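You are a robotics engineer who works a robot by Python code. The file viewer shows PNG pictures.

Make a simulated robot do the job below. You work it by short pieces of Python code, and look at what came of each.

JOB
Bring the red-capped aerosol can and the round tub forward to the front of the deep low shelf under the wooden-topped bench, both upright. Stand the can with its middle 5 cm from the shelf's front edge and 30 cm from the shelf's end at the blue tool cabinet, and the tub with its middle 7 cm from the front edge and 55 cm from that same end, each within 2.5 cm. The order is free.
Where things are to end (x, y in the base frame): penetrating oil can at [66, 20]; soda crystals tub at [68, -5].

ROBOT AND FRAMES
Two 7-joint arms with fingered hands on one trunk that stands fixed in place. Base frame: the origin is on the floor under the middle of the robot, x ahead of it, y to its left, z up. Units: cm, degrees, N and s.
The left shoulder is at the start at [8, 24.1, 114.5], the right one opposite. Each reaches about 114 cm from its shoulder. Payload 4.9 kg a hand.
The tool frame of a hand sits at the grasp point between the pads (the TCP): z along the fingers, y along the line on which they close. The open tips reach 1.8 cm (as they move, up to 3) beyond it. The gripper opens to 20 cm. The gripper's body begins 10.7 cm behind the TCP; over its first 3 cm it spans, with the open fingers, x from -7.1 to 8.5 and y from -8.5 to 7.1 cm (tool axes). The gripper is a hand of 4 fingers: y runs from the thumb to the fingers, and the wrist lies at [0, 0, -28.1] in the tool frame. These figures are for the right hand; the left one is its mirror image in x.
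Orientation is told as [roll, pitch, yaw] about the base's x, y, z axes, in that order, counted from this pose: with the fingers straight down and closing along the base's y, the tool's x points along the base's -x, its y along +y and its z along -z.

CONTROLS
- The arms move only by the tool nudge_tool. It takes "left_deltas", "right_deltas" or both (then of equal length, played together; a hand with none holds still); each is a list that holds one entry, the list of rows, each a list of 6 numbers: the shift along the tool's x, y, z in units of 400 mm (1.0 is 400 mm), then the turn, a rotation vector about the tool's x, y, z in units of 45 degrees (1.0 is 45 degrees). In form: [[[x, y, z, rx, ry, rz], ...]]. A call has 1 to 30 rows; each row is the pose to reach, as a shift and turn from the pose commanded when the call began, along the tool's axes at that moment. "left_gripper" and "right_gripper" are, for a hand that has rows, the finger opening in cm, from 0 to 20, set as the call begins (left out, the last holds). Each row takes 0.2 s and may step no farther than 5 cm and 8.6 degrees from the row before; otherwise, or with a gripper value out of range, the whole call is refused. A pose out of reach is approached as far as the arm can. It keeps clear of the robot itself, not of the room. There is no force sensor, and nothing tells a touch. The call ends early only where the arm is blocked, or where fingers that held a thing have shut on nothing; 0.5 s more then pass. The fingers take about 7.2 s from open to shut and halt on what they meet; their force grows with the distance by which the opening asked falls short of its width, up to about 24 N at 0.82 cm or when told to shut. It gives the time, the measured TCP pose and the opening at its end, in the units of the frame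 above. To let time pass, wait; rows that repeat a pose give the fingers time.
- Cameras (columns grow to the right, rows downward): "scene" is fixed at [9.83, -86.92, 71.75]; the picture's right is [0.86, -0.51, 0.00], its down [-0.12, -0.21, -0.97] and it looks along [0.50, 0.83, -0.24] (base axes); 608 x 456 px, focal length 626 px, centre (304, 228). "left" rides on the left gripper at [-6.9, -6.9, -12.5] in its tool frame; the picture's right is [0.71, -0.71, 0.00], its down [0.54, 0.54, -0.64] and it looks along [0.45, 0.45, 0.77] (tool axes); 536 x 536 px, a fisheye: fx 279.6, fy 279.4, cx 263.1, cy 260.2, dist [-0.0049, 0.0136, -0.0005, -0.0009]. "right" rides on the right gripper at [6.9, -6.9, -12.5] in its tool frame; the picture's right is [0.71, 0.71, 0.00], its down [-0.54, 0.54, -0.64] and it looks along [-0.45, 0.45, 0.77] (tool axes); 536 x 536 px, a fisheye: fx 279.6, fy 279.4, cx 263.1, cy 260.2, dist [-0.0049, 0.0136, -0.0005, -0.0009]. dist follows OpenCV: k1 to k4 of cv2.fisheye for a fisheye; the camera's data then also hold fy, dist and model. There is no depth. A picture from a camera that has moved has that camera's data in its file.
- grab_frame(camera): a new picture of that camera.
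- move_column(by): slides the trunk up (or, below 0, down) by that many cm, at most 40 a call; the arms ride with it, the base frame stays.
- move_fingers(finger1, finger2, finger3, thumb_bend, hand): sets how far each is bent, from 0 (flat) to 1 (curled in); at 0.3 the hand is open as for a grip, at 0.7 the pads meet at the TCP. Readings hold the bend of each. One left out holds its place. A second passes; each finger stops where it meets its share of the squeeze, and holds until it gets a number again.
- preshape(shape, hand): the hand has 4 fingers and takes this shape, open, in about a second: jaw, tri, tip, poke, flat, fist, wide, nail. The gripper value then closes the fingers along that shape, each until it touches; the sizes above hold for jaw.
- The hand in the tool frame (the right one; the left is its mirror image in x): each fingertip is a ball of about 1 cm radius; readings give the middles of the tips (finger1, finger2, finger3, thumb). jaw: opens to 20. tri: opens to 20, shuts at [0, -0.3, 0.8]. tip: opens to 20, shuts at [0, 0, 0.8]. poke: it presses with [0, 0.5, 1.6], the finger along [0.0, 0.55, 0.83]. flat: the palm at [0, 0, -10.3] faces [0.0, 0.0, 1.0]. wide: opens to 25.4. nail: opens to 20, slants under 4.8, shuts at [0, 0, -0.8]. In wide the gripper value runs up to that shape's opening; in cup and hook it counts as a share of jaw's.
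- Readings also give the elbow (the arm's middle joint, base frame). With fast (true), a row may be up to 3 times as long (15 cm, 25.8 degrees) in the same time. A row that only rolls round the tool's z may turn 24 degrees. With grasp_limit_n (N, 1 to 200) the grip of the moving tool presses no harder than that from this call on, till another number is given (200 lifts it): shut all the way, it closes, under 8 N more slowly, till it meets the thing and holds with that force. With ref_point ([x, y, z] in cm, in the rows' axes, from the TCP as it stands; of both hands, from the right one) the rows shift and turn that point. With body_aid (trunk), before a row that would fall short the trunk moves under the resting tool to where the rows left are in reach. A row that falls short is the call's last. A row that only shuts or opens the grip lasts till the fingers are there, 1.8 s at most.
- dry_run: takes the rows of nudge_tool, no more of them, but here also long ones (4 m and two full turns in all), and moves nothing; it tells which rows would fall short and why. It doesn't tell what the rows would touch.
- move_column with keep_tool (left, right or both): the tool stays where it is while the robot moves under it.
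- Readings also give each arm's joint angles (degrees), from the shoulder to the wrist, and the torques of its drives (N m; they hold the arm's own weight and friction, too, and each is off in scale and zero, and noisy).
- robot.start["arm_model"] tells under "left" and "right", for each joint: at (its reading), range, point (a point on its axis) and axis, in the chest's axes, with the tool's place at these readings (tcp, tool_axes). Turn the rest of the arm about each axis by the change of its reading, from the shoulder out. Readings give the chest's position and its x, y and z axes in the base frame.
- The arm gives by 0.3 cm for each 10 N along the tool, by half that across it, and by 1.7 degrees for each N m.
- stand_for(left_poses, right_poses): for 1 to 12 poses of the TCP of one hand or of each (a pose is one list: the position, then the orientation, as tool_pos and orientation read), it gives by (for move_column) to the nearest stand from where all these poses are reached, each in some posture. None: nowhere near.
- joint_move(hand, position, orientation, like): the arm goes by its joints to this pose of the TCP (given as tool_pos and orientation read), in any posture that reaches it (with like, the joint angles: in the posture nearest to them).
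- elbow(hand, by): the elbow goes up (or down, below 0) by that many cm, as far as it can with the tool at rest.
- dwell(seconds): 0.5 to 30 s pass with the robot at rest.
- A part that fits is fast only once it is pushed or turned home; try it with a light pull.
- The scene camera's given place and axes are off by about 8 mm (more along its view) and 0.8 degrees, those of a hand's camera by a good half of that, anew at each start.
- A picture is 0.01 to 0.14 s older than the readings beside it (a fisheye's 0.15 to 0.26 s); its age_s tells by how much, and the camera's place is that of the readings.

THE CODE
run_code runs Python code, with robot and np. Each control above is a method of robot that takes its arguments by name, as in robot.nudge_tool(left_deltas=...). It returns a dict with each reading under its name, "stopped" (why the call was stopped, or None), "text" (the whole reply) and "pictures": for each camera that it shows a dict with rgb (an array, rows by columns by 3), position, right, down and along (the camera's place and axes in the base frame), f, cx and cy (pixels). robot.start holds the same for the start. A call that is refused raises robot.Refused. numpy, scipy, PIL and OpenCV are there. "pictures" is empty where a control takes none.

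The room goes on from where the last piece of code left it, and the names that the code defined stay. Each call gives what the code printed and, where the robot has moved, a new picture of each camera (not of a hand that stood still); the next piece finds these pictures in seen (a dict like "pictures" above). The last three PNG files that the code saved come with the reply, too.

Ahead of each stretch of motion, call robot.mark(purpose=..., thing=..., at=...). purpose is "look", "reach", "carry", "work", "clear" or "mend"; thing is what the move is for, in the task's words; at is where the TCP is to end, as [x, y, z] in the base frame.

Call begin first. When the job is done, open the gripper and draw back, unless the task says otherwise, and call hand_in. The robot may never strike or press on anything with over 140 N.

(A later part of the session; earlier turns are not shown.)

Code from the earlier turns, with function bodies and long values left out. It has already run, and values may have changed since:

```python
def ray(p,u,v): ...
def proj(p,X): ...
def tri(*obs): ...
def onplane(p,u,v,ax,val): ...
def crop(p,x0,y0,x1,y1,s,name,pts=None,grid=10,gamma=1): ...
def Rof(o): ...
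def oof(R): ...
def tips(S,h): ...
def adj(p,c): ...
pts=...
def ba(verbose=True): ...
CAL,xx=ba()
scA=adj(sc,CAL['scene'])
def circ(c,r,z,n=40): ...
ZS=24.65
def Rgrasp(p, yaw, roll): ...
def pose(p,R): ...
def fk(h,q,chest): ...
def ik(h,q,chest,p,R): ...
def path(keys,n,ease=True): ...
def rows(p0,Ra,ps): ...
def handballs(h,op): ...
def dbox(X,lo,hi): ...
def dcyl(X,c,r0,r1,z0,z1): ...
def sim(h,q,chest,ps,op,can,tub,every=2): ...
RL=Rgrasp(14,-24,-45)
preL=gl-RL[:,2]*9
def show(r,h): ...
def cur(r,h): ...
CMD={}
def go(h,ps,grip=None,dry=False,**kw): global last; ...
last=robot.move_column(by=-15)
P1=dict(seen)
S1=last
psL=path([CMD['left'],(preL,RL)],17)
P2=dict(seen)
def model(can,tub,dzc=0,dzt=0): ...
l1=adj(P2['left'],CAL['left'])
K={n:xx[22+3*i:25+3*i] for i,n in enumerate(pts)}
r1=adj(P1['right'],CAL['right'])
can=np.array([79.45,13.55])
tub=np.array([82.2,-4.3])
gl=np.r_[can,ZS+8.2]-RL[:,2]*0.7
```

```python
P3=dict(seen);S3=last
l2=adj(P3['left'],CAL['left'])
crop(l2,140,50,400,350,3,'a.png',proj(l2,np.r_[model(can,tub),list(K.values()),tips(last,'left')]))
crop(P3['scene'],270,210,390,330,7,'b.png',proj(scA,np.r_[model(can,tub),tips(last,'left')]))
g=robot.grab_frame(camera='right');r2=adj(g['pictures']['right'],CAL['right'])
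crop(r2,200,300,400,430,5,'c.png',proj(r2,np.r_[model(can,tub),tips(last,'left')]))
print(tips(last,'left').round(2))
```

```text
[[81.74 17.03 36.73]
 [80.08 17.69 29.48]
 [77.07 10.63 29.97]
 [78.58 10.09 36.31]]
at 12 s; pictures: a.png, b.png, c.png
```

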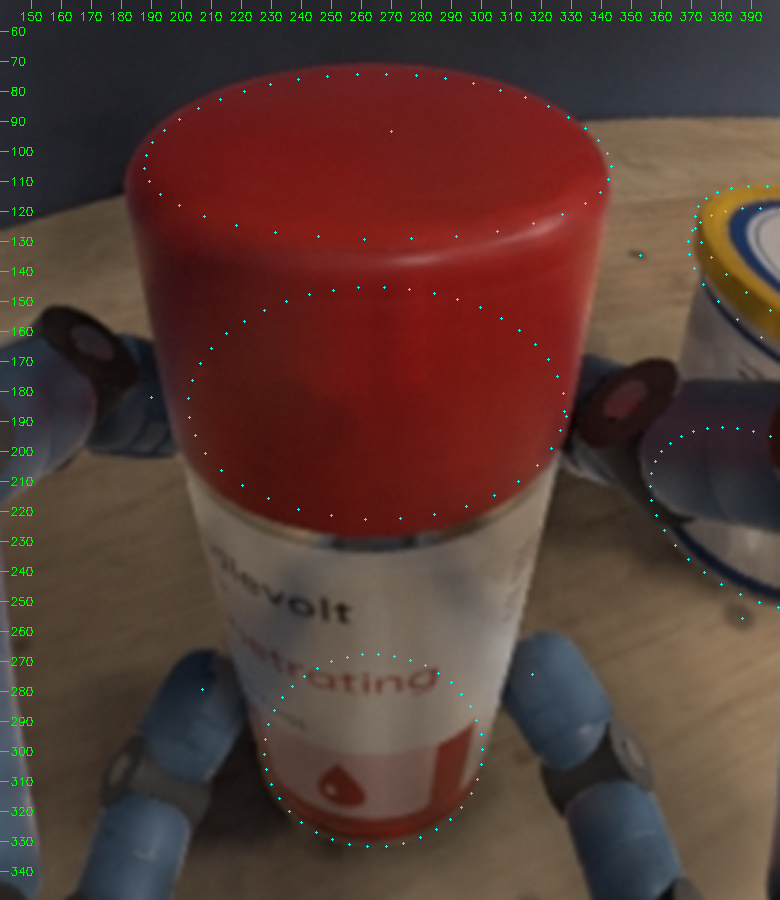

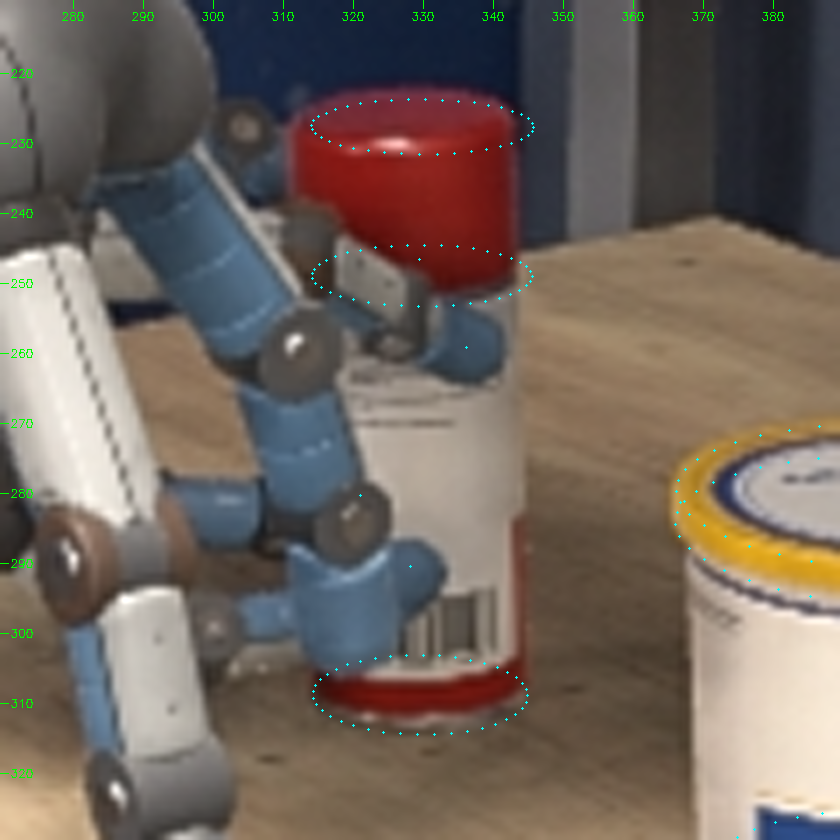

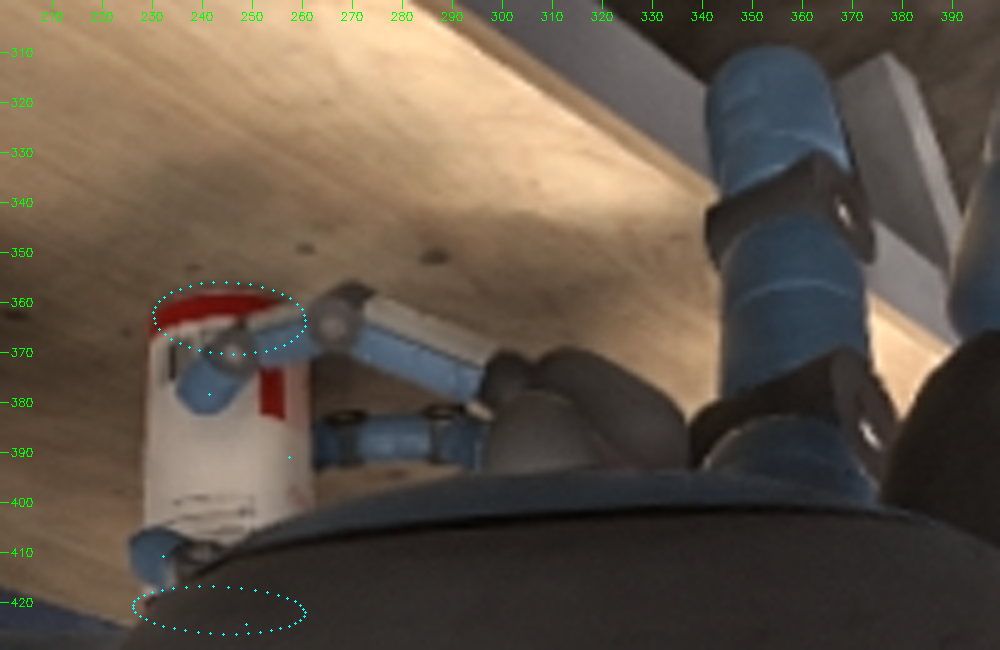

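```python
canT=np.array([65.8,20.2])
RLp=Rgrasp(16,-24,-45)
pl=np.r_[canT,ZS+8.2]-RLp[:,2]*0.7
robot.mark(purpose='carry',thing='red-capped aerosol can',at=[round(float(v),1) for v in pl])
d=pl-gl
ps=path([(gl,RL),(gl+.04*d+[0,0,1.8],RL),(gl+.5*d+[0,0,2.8],Rgrasp(15,-24,-45)),(gl+.95*d+[0,0,1.8],RLp),(pl+[0,0,.8],RLp)],13)
go('left',ps)
```

```text
stopped None t 14.6
  tool_pos [65.09, 20.42, 34.05]
  orientation [-68.4, -42.6, 51.0]
  grip_width 8.56
  bend [0.52, 0.52, 0.55, 0.54]
  fingertips [[-5.57, 0.33, 0.69], [-0.24, 5.54, 0.7], [4.8, -0.18, 0.81], [-0.04, -4.71, 0.67]]
  joint angles [13.0, -13.2, -0.2, 90.3, 81.0, -35.7, 44.7]
  joint torques [-0.78, 11.85, -0.43, 17.03, 1.53, 0.04, -0.08]
  elbow [2.44, 22.54, 54.9]
  chest [0.35, -0.1, 99.5]
  aim [65.19 20.47 33.84] ang err 0.42
at 15 s; pictures: scene, left
```

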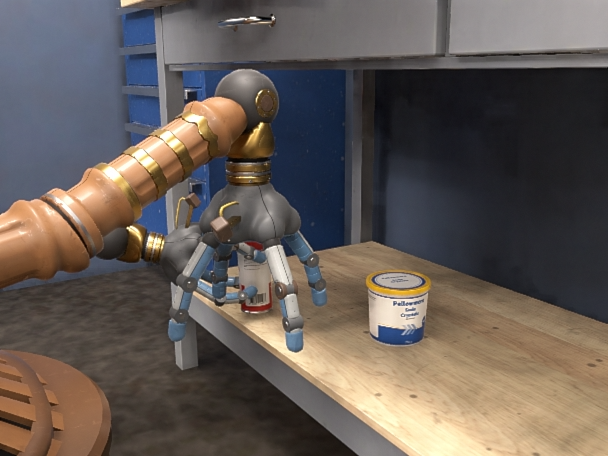

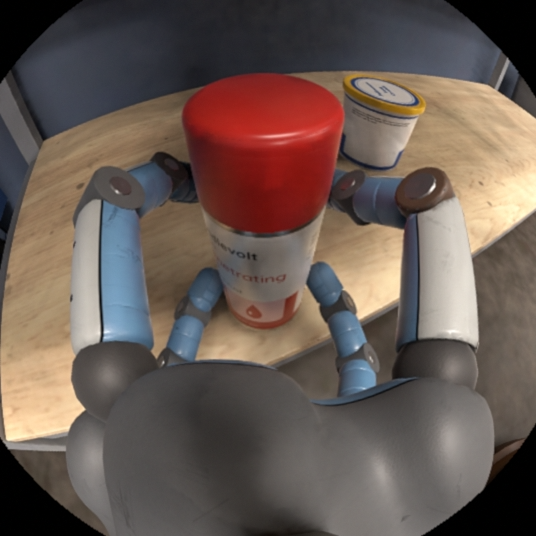

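```python
P4=dict(seen);S4=last
l3=adj(P4['left'],CAL['left'])
E=np.r_[np.linspace([60.65,-20,ZS],[60.65,50.4,ZS],60),np.linspace([60.65,50.4,ZS],[119.5,50.4,ZS],40)]
crop(l3,0,50,536,470,2,'a.png',proj(l3,np.r_[model(canT,tub,.8),E]),grid=20)
crop(P4['scene'],200,215,320,335,7,'b.png',proj(scA,np.r_[model(canT,tub,.8),E]))
g=robot.grab_frame(camera='right');r2=adj(g['pictures']['right'],CAL['right'])
crop(r2,250,300,400,430,6,'c.png',proj(r2,np.r_[model(canT,tub,.8),E]))
```

```text
at 15 s; pictures: a.png, b.png, c.png
```

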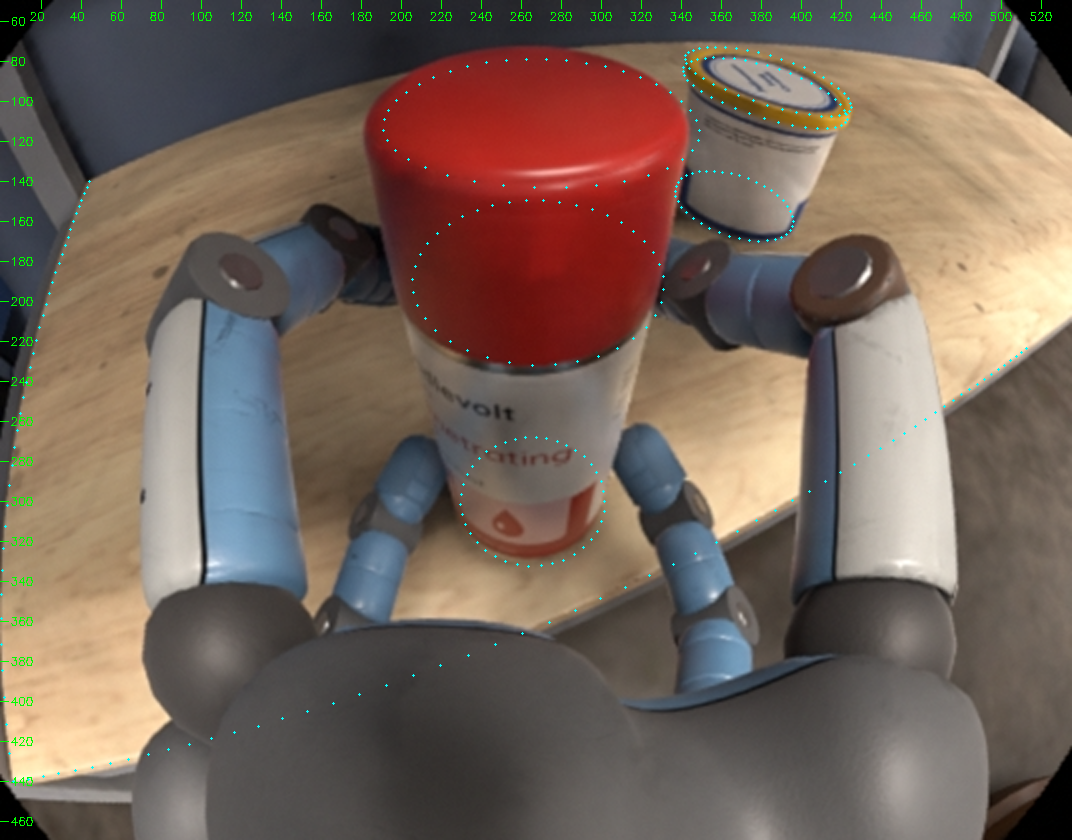

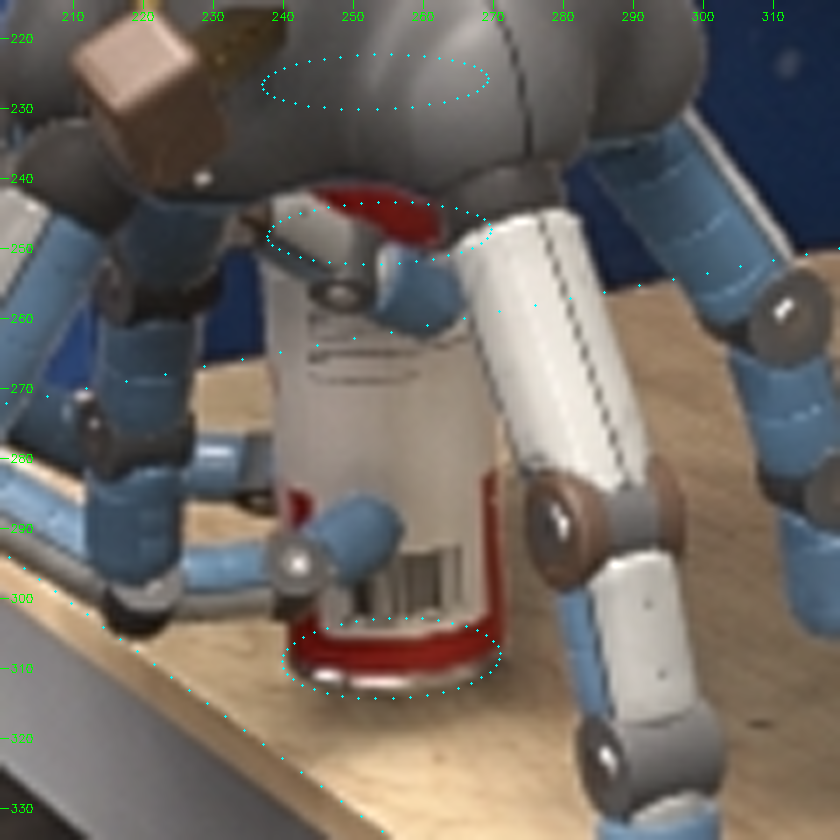

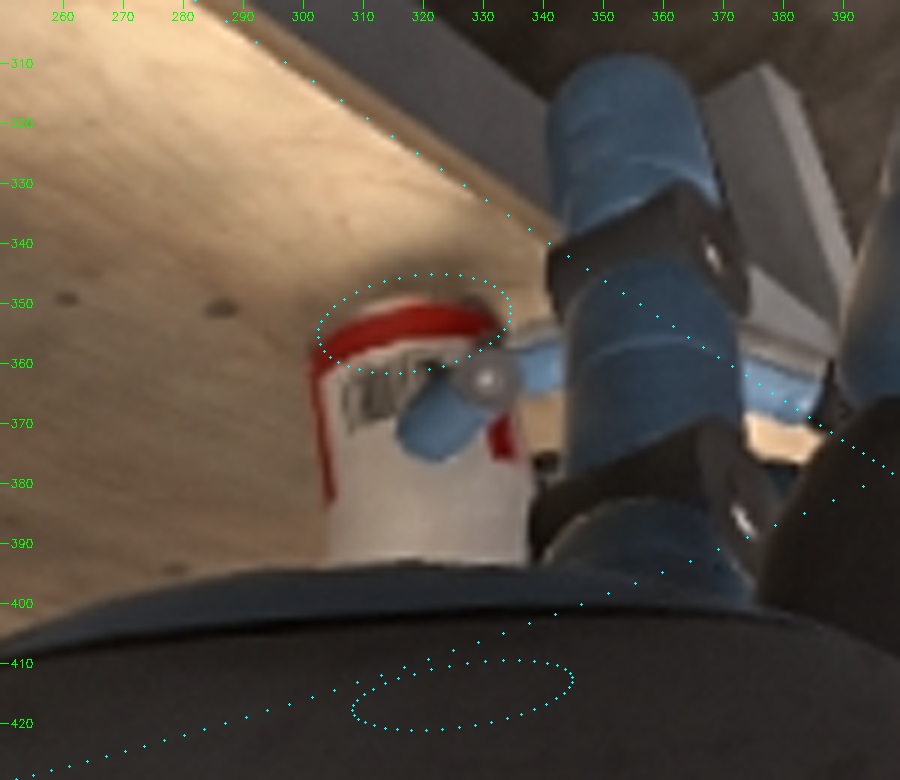

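```python
pl2=pl+[0,0,-.3]
go('left',path([CMD['left'],(pl2,RLp)],4))
endL=pl2-RLp[:,2]*13+[0,0,4]
robot.mark(purpose='clear',thing='red-capped aerosol can',at=[round(float(v),1) for v in endL])
go('left',[(pl2,RLp)],grip=13.5)
```

```text
stopped None t 15.8
  tool_pos [65.19, 20.54, 33.12]
  orientation [-68.4, -43.0, 51.0]
  grip_width 8.56
  bend [0.52, 0.52, 0.55, 0.54]
  fingertips [[-5.57, 0.33, 0.69], [-0.24, 5.55, 0.72], [4.8, -0.18, 0.81], [0.03, -4.86, 0.64]]
  joint angles [13.2, -12.7, -0.3, 88.5, 83.0, -35.5, 42.2]
  joint torques [-0.58, 7.77, 0.13, 11.78, 0.66, 0.01, -0.02]
  elbow [2.43, 22.75, 54.69]
  chest [0.11, 0.17, 99.43]
  aim [65.19 20.47 32.74] ang err 0.4
stopped None t 17.4
  tool_pos [65.18, 20.43, 32.85]
  orientation [-68.2, -42.9, 51.0]
  grip_width 13.46
  bend [0.43, 0.43, 0.43, 0.43]
  fingertips [[-7.86, 0.01, 0.75], [0.04, 7.77, 0.82], [7.71, 0.02, 0.8], [-0.06, -7.74, 0.78]]
  joint angles [13.2, -12.6, -0.3, 88.3, 82.9, -35.5, 42.2]
  joint torques [-1.49, 10.58, -0.24, 13.87, 1.16, -0.17, -0.16]
  elbow [2.43, 22.75, 54.69]
  chest [0.13, 0.18, 99.42]
  aim [65.19 20.47 32.74] ang err 0.31
at 17 s; pictures: scene, left
```

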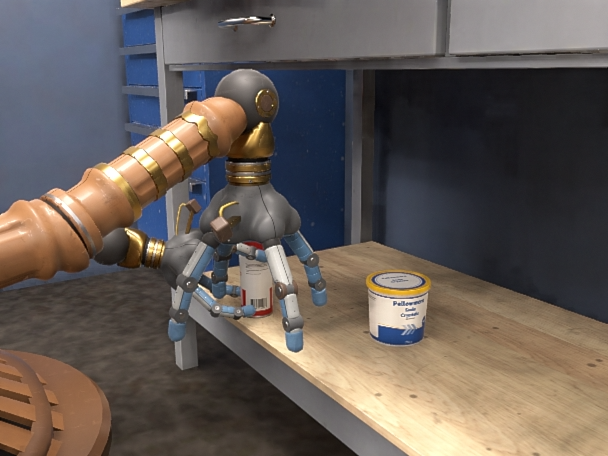

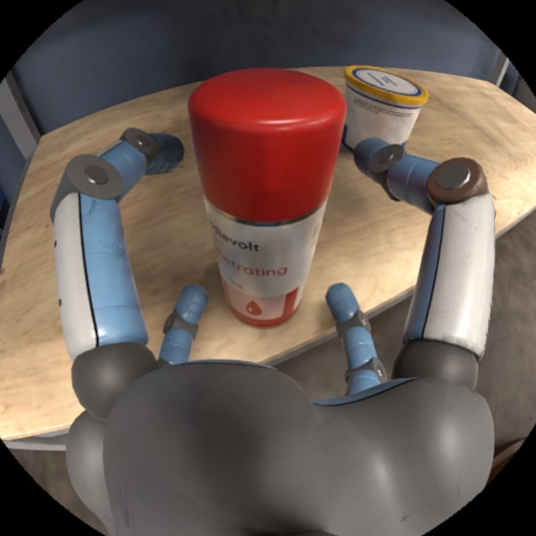

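```python
go('left',path([CMD['left'],(endL,RLp)],8))
def handballs(h,op):
    t=op/2+1
    k1=[np.interp(t,[5,8,11],[8.5,9.35,9.35]),-5.6];k2=[np.interp(t,[5,8,11],[6.3,8.8,10.69]),-1.7]
    L=np.array([[5.85,-10.9],(np.array([5.85,-10.9])+k1)/2,k1,(np.array(k1)+k2)/2,k2,[t,.8]])
    out=[[d[0]*l[0],d[1]*l[0],l[1],rr] for d in [(1,0),(0,1),(-1,0),(0,-1)] for l,rr in zip(L,[1.6,1.3,1.5,1.2,1.35,1.05])]
    out+=[[0,0,-14,6.0],[6.9 if h=='right' else -6.9,-6.9,-13,2.5],[0,0,-22,3.5],[0,0,-28.1,5]]
    return np.array(out)
RR=Rgrasp(72,12,-45);tub=np.array([82.25,-4.35]);tubT=np.array([67.8,-4.8])
gr=np.r_[tub,ZS+6.6]-RR[:,2]*.75
CMD['right']=((cur(last,'right')[0]+cur(S1,'right')[0])/2,cur(last,'right')[1])
psR=path([CMD['right'],(np.array([60,-9.7,37.8]),Rgrasp(70,8,-28)),(np.array([73,-6.2,37.3]),Rgrasp(62,12,-44)),(gr-RR[:,2]*4+[-.3,0,0],Rgrasp(69,12,-45)),(gr,RR)],22)
ch=np.array(last['chest position'])
q=sim('right',last['right_joint angles'],ch,psR,20,canT,tub)
for op in (13,12,11.5,11,10.5): sim('right',q,ch,[(gr,RR)],op,canT,tub)
print(go('right',psR,dry=True))
```

```text
stopped None t 19.4
  tool_pos [53.63, 25.53, 40.34]
  orientation [-68.1, -42.7, 50.9]
  grip_width 13.45
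  bend [0.43, 0.43, 0.43, 0.43]
  fingertips [[-7.86, 0.01, 0.75], [0.04, 7.77, 0.82], [7.71, 0.02, 0.8], [-0.06, -7.74, 0.78]]
  joint angles [11.1, -27.1, 10.5, 108.8, 80.3, -44.7, 49.8]
  joint torques [-0.49, 2.78, 0.55, 14.72, 1.47, 0.13, -0.21]
  elbow [-8.64, 21.41, 57.73]
  chest [0.07, 0.2, 99.42]
  aim [53.77 25.56 40.33] ang err 0.26
1 [ 48.3 -13.7  40.1] q [   3.   -4.  -17.  118.   -2. -113.  -80.] e0.000 elb [  9. -23.  55.] bench,shelf,can,tub,lid,base [ 6.6 14.2 25.  18.7 18.1 10.6]
3 [ 49.6 -13.1  39.6] q [   3.   -4.  -17.  118.   -3. -108.  -86.] e0.000 elb [  9. -23.  55.] bench,shelf,can,tub,lid,base [ 7.2 14.2 24.5 17.2 16.6 11.5]
5 [ 51.7 -12.3  39. ] q [   2.   -4.  -17.  117.   -4. -103.  -92.] e0.000 elb [  9. -23.  55.] bench,shelf,can,tub,lid,base [ 7.5 14.1 23.5 15.  14.4 13.6]
7 [ 54.8 -11.3  38.4] q [  1.  -3. -17. 114.  -4. -97. -99.] e0.000 elb [  9. -23.  55.] bench,shelf,can,tub,lid,base [ 7.2 12.9 22.1 12.4 11.8 16.6]
9 [ 58.5 -10.2  37.9] q [   1.   -1.  -18.  110.   -3.  -91. -107.] e0.000 elb [ 11. -23.  55.] bench,shelf,can,tub,lid,base [ 6.4 12.3 20.2  9.8  9.1 16.7]
11 [63.1 -8.8 37.7] q [   1.    2.  -18.  105.   -2.  -85. -115.] e0.000 elb [ 14. -23.  55.] bench,shelf,can,tub,lid,base [ 5.5  8.8 17.8  7.6  6.7 16.9]
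13 [69.  -7.2 37.5] q [   0.    8.  -19.   98.   -1.  -79. -124.] e0.000 elb [ 18. -23.  56.] bench,shelf,can,tub,lid,base [ 5.   7.3 16.4  5.9  4.9 17.5]
15 [74.4 -5.9 37.2] q [  -0.   15.  -19.   89.    1.  -75. -126.] e0.000 elb [ 23. -22.  57.] bench,shelf,can,tub,lid,base [ 5.3  7.1 15.5  4.8  3.8 19.2]
17 [79.3 -4.9 36.3] q [  -2.   24.  -19.   75.    4.  -76. -126.] e0.000 elb [ 30. -22.  60.] bench,shelf,can,tub,lid,base [ 5.2  6.9 15.3  4.2  3.3 23.1]
19 [81.3 -4.5 34.5] q [  -4.   30.  -19.   65.    6.  -74. -126.] e0.000 elb [ 33. -21.  63.] bench,shelf,can,tub,lid,base [ 6.4  5.5 15.5  4.   3.4 25.9]
21 [82.  -4.4 32. ] q [  -5.   32.  -19.   58.    7.  -71. -126.] e0.000 elb [ 35. -20.  64.] bench,shelf,can,tub,lid,base [ 8.4  3.1 15.6  3.3  2.5 27.1]
0 [82.  -4.4 32. ] q [  -5.   32.  -19.   58.    7.  -71. -126.] e0.000 elb [ 35. -20.  64.] bench,shelf,can,tub,lid,base [ 8.4  3.9 16.5  0.9  0.5 27.1]
0 [82.  -4.4 32. ] q [  -5.   32.  -19.   58.    7.  -71. -126.] e0.000 elb [ 35. -20.  64.] bench,shelf,can,tub,lid,base [ 8.4  4.  16.6  0.5  0.1 27.1]
0 [82.  -4.4 32. ] q [  -5.   32.  -19.   58.    7.  -71. -126.] e0.000 elb [ 35. -20.  64.] bench,shelf,can,tub,lid,base [ 8.4  4.  16.6  0.2 -0.1 27.1]
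0 [82.  -4.4 32. ] q [  -5.   32.  -19.   58.    7.  -71. -126.] e0.000 elb [ 35. -20.  64.] bench,shelf,can,tub,lid,base [ 8.4  4.1 16.7 -0.  -0.3 27.1]
0 [82.  -4.4 32. ] q [  -5.   32.  -19.   58.    7.  -71. -126.] e0.000 elb [ 35. -20.  64.] bench,shelf,can,tub,lid,base [ 8.4  4.1 16.7 -0.3 -0.5 27.1]
every row is in reach
right fingertips at the last pose, as now bent (base frame): [[76.7, -13.4, 28.9], [73.5, 1.7, 28.9], [87.8, 4.7, 33.7], [91.1, -10.4, 33.7]]
at 19 s; pictures: scene, left
```

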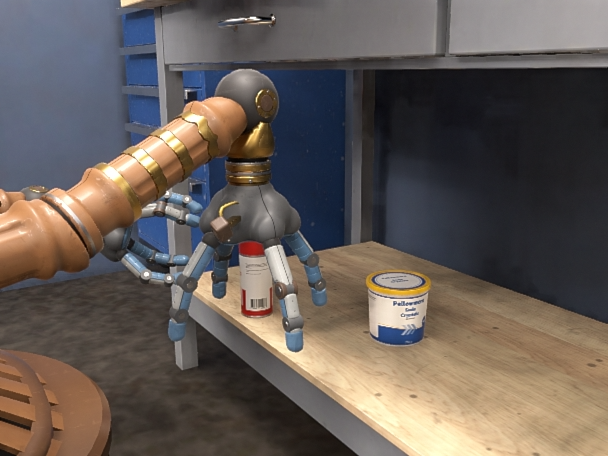

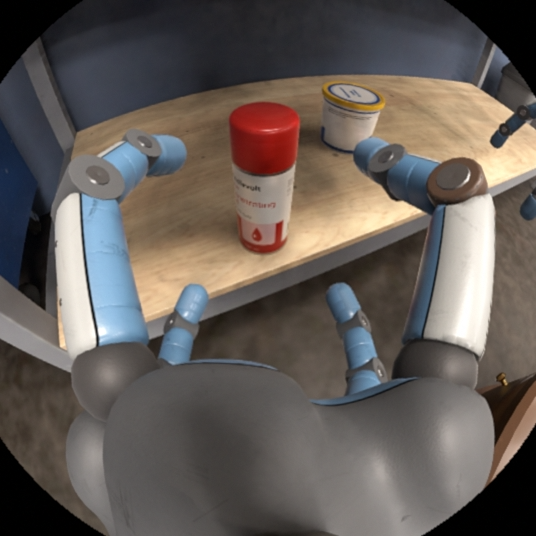

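```python
P5=dict(seen);S5=last
robot.mark(purpose='reach',thing='round tub',at=[round(float(v),1) for v in gr])
go('right',psR,grip=19)
g=robot.grab_frame(camera='right');r3=adj(g['pictures']['right'],CAL['right'])
crop(r3,60,60,480,420,2,'a.png',proj(r3,np.r_[model(canT,tub),tips(last,'right')]),grid=20)
```

```text
stopped None t 24.9
  tool_pos [82.04, -4.37, 32.07]
  orientation [-13.3, -12.7, 58.5]
  grip_width 18.95
  bend [0.32, 0.32, 0.32, 0.32]
  fingertips [[10.47, -0.05, 0.82], [0.0, 10.53, 0.79], [-10.48, -0.03, 0.76], [-0.01, -10.54, 0.93]]
  joint angles [-5.3, 31.7, -18.5, 59.0, 6.4, -71.2, -125.6]
  joint torques [-0.21, 30.93, 2.5, 12.88, 0.07, 0.6, -0.05]
  elbow [34.84, -20.38, 63.67]
  chest [0.35, 0.14, 99.43]
  aim [82.02 -4.4  31.96] ang err 0.36
at 25 s; pictures: scene, right, a.png
```

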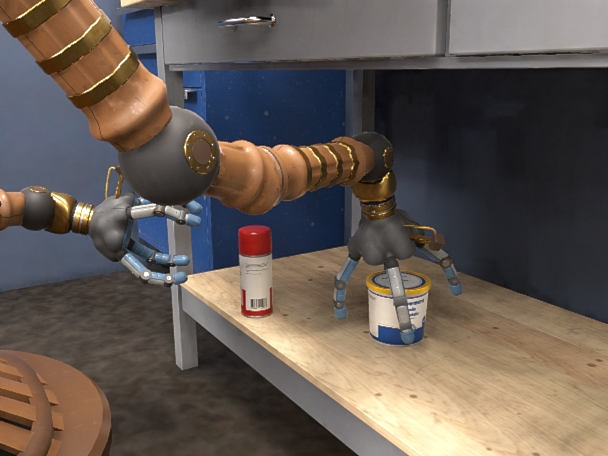

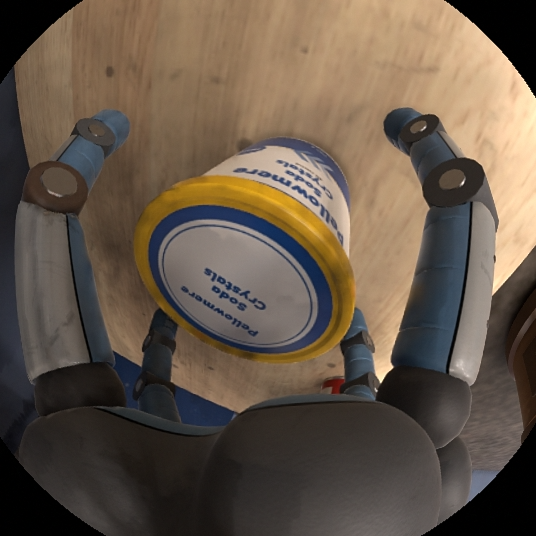

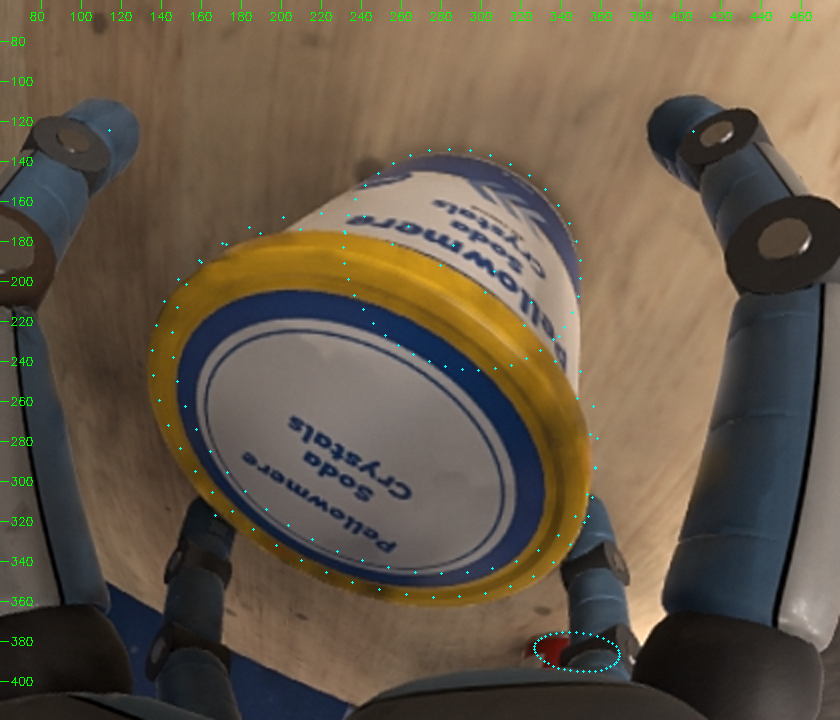

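```python
go('right',[(gr,RR)]*2,grip=0,grasp_limit_n=20)
print(tips(last,'right').round(2))
```

```text
stopped None t 29.1
  tool_pos [82.01, -4.38, 32.09]
  orientation [-12.9, -12.6, 58.6]
  grip_width 10.47
  bend [0.5, 0.49, 0.51, 0.48]
  fingertips [[6.12, 0.09, 0.75], [0.02, 6.28, 0.8], [-5.92, 0.04, 0.78], [-0.01, -5.98, 0.77]]
  joint angles [-5.3, 31.9, -18.4, 58.8, 6.7, -71.5, -125.7]
  joint torques [-0.19, 31.23, 2.36, 13.08, -0.01, 1.07, -0.03]
  elbow [34.37, -20.36, 63.41]
  chest [0.34, 0.14, 99.43]
  aim [82.02 -4.4  31.96] ang err 0.18
[[79.05 -9.38 30.02]
 [77.18 -0.89 29.96]
 [85.22  0.62 32.63]
 [87.07 -7.61 32.66]]
at 29 s; pictures: scene, right
```

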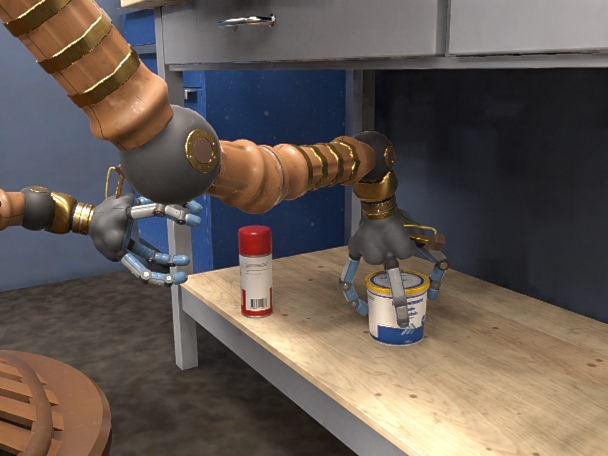

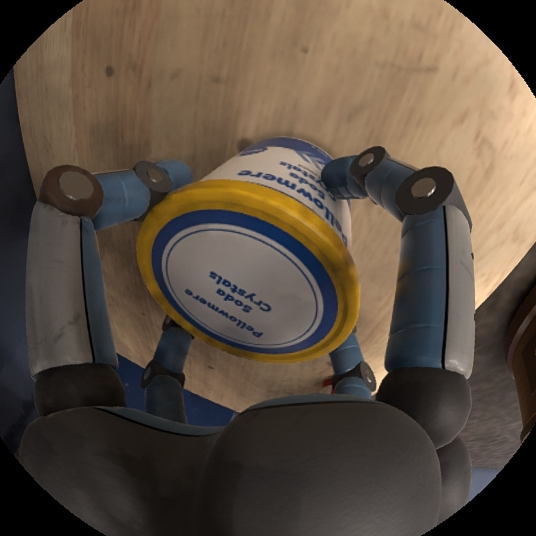

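```python
d=np.r_[tubT-np.array([82.15,-4.3]),0];prr=gr+d
robot.mark(purpose='carry',thing='round tub',at=[round(float(v),1) for v in prr])
ps=path([(gr,RR),(gr+.04*d+[0,0,1.7],RR),(gr+.5*d+[0,0,2.4],RR),(gr+.95*d+[0,0,1.8],RR),(prr+[0,0,.9],RR)],13)
go('right',ps)
g=robot.grab_frame(camera='scene')
crop(g['pictures']['scene'],230,215,380,365,6,'a.png',proj(scA,np.r_[model(canT,tubT,0,.7),E]))
g=robot.grab_frame(camera='left');l4=adj(g['pictures']['left'],CAL['left'])
crop(l4,210,70,510,270,4,'b.png',proj(l4,np.r_[model(canT,tubT,0,.7),E]))
```

```text
stopped None t 32.1
  tool_pos [67.59, -4.88, 32.82]
  orientation [-13.3, -12.7, 58.6]
  grip_width 10.35
  bend [0.5, 0.49, 0.51, 0.49]
  fingertips [[6.13, 0.22, 0.83], [0.06, 6.34, 0.8], [-5.81, 0.18, 0.91], [0.04, -5.86, 0.62]]
  joint angles [-1.6, 11.4, -20.5, 89.7, 0.6, -82.2, -124.7]
  joint torques [-0.29, 22.55, 1.54, 15.2, -0.13, 0.97, -0.01]
  elbow [20.58, -22.43, 56.36]
  chest [0.3, 0.13, 99.43]
  aim [67.67 -4.9  32.86] ang err 0.37
at 32 s; pictures: scene, right, a.png, b.png
```

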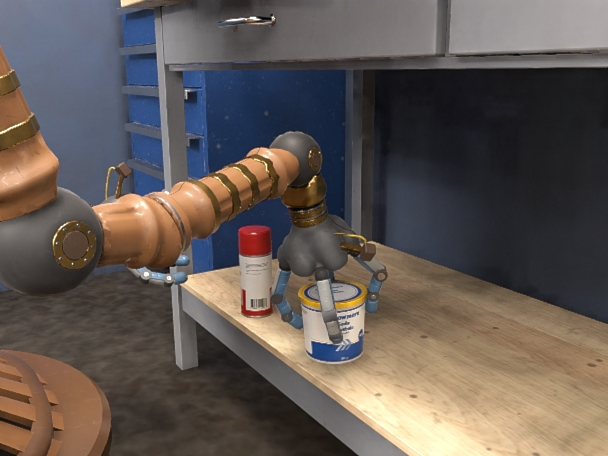

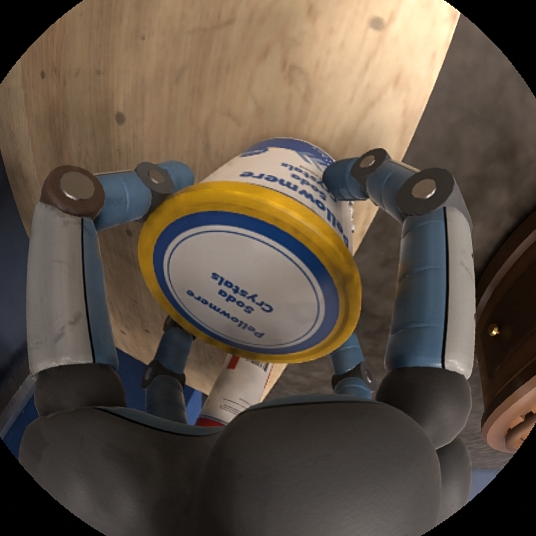

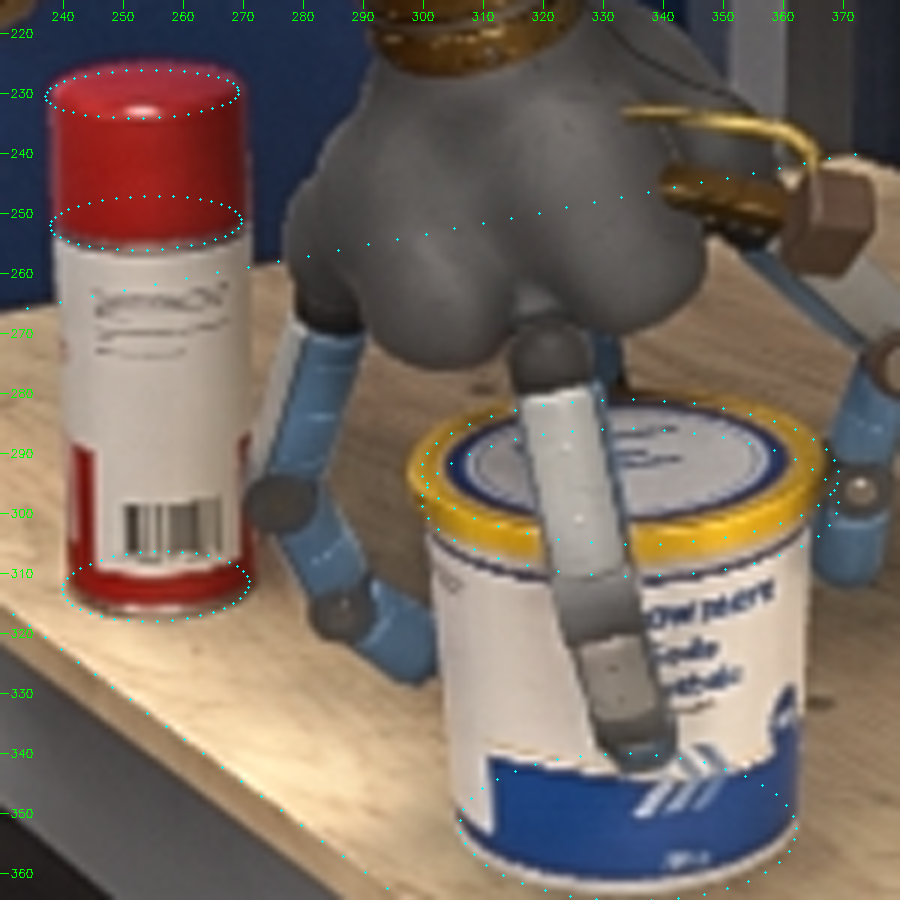

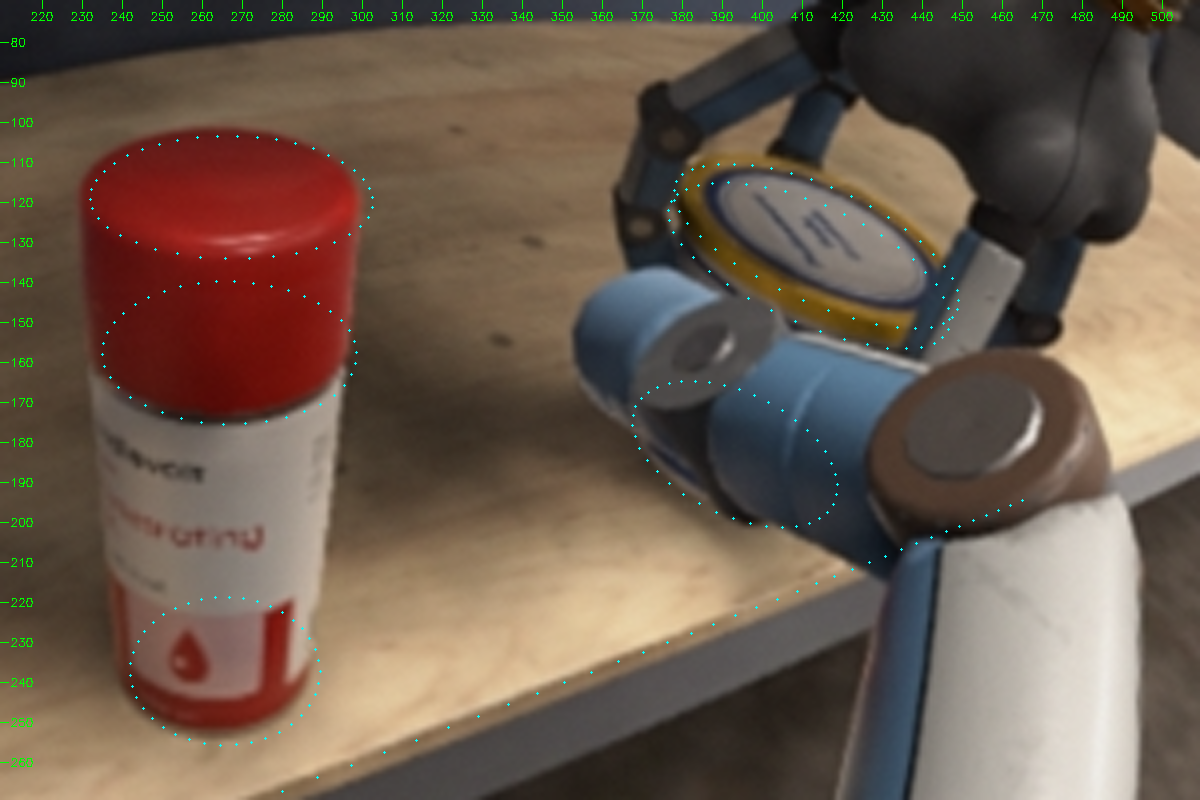

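```python
pr2=prr+[0,0,-.1]
go('right',path([CMD['right'],(pr2,RR)],4))
endR=np.array([50,-8.7,42.5]);RRe=Rgrasp(58,12,-45)
robot.mark(purpose='clear',thing='round tub',at=[round(float(v),1) for v in endR])
go('right',[(pr2,RR)],grip=19)
psO=path([(pr2,RR),(pr2-RR[:,2]*4.5,Rgrasp(69,12,-45)),(np.array([60,-6.5,39.3]),Rgrasp(61,12,-45)),(endR,RRe)],12)
q=sim('right',last['right_joint angles'],ch,psO,last['right_grip_width'],canT,tubT,every=1)
```

```text
stopped None t 33.0
  tool_pos [67.76, -4.97, 32.07]
  orientation [-13.2, -12.7, 58.5]
  grip_width 10.36
  bend [0.5, 0.49, 0.51, 0.49]
  fingertips [[6.13, 0.22, 0.83], [0.06, 6.34, 0.8], [-5.89, 0.28, 0.85], [0.04, -5.96, 0.64]]
  joint angles [-1.6, 11.4, -20.5, 88.5, 0.6, -81.1, -124.7]
  joint torques [0.01, 19.78, 1.4, 12.59, 0.2, 0.4, -0.11]
  elbow [20.58, -22.43, 56.36]
  chest [0.21, 0.03, 99.44]
  aim [67.67 -4.9  31.86] ang err 0.27
stopped None t 35.0
  tool_pos [67.66, -5.0, 31.85]
  orientation [-13.0, -12.6, 58.6]
  grip_width 19.06
  bend [0.32, 0.32, 0.32, 0.32]
  fingertips [[10.47, -0.01, 0.88], [0.02, 10.47, 0.89], [-10.56, 0.0, 0.76], [-0.04, -10.54, 0.76]]
  joint angles [-1.6, 11.4, -20.5, 88.3, 0.8, -81.1, -124.8]
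  joint torques [0.18, 20.31, 1.58, 13.26, -0.02, 0.67, -0.07]
  elbow [20.58, -22.43, 56.36]
  chest [0.22, 0.04, 99.43]
  aim [67.67 -4.9  31.86] ang err 0.16
0 [67.5 -4.9 32.9] q [  -1.   11.  -20.   89.    1.  -82. -125.] e0.000 elb [ 20. -22.  56.] bench,shelf,can,tub,lid,base [ 7.8  4.1 13.3  3.3  2.6 17.7]
1 [67.1 -5.  34.4] q [  -1.   10.  -20.   92.    0.  -83. -125.] e0.000 elb [ 20. -22.  56.] bench,shelf,can,tub,lid,base [ 6.5  5.5 13.3  3.6  3.1 17.7]
2 [66.4 -5.2 36. ] q [  -1.    9.  -20.   96.   -0.  -84. -125.] e0.000 elb [ 19. -22.  56.] bench,shelf,can,tub,lid,base [ 5.2  6.9 13.2  4.   3.2 17.6]
3 [65.1 -5.4 37.2] q [  -0.    6.  -20.  101.   -1.  -84. -126.] e0.000 elb [ 16. -22.  55.] bench,shelf,can,tub,lid,base [ 5.   7.8 13.1  4.6  3.7 17.2]
4 [62.9 -5.9 38.2] q [   0.    1.  -20.  106.   -3.  -82. -127.] e0.000 elb [ 13. -22.  55.] bench,shelf,can,tub,lid,base [ 6.5  8.8 13.3  5.5  4.5 16.8]
5 [60.4 -6.4 39.1] q [   0.   -3.  -20.  112.   -5.  -80. -128.] e0.000 elb [  9. -23.  55.] bench,shelf,can,tub,lid,base [ 8.8 10.1 13.7  6.6  5.6 16.6]
6 [58.2 -6.9 40. ] q [   0.   -7.  -19.  116.   -6.  -80. -129.] e0.000 elb [  6. -23.  55.] bench,shelf,can,tub,lid,base [10.7 11.8 14.4  7.7  6.7 16.6]
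7 [56.  -7.4 40.8] q [   0.  -10.  -19.  120.   -6.  -79. -130.] e0.000 elb [  4. -23.  55.] bench,shelf,can,tub,lid,base [12.7 13.6 15.3  8.9  7.9 16.7]
8 [54.  -7.8 41.4] q [   0.  -13.  -19.  123.   -7.  -79. -131.] e0.000 elb [  1. -23.  55.] bench,shelf,can,tub,lid,base [14.6 15.3 16.4 10.1  9.1 15.3]
9 [52.3 -8.2 41.9] q [   0.  -16.  -18.  126.   -7.  -79. -131.] e0.000 elb [ -1. -23.  55.] bench,shelf,can,tub,lid,base [16.2 16.8 17.5 11.2 10.3 13.9]
10 [50.9 -8.5 42.3] q [  -0.  -18.  -18.  127.   -8.  -78. -132.] e0.000 elb [ -2. -23.  56.] bench,shelf,can,tub,lid,base [17.2 18.  18.4 12.1 11.2 12.9]
11 [50.  -8.7 42.5] q [  -0.  -19.  -18.  129.   -8.  -78. -132.] e0.000 elb [ -3. -23.  56.] bench,shelf,can,tub,lid,base [17.6 18.8 19.1 12.7 11.8 12.2]
at 35 s; pictures: scene, right
```

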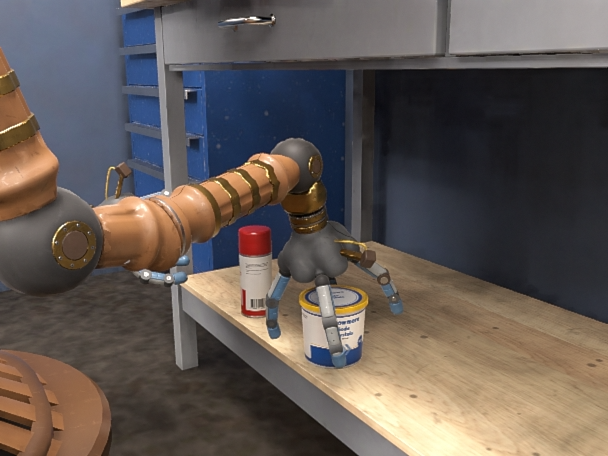

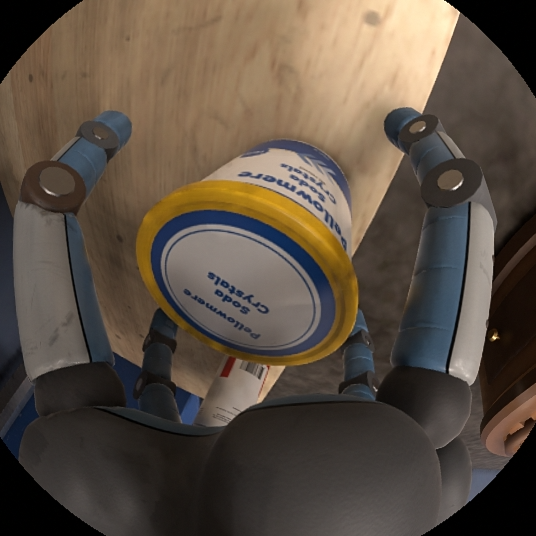

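```python
go('right',psO)
sF=adj(robot.grab_frame(camera='scene')['pictures']['scene'],CAL['scene'])
lF=adj(robot.grab_frame(camera='left')['pictures']['left'],CAL['left'])
rF=adj(robot.grab_frame(camera='right')['pictures']['right'],CAL['right'])
M=np.r_[model([66,20],[68,-5]),E]
crop(sF,225,215,385,380,6,'a.png',proj(sF,M))
crop(lF,210,70,510,270,4,'b.png',proj(lF,M))
crop(rF,20,130,320,430,3,'c.png',proj(rF,M),grid=20)
```

```text
stopped None t 37.8
  tool_pos [49.89, -8.77, 42.47]
  orientation [-24.0, -21.9, 61.7]
  grip_width 19.09
  bend [0.32, 0.32, 0.32, 0.32]
  fingertips [[10.47, -0.01, 0.88], [0.02, 10.47, 0.89], [-10.56, 0.0, 0.76], [-0.04, -10.54, 0.76]]
  joint angles [-1.3, -19.5, -17.5, 128.9, -8.3, -78.0, -131.5]
  joint torques [0.05, 4.48, -1.03, 13.13, -0.07, 1.11, -0.05]
  elbow [-3.29, -23.31, 55.81]
  chest [0.04, 0.03, 99.48]
  aim [50.  -8.7 42.5] ang err 0.19
at 38 s; pictures: scene, right, a.png, b.png, c.png
```

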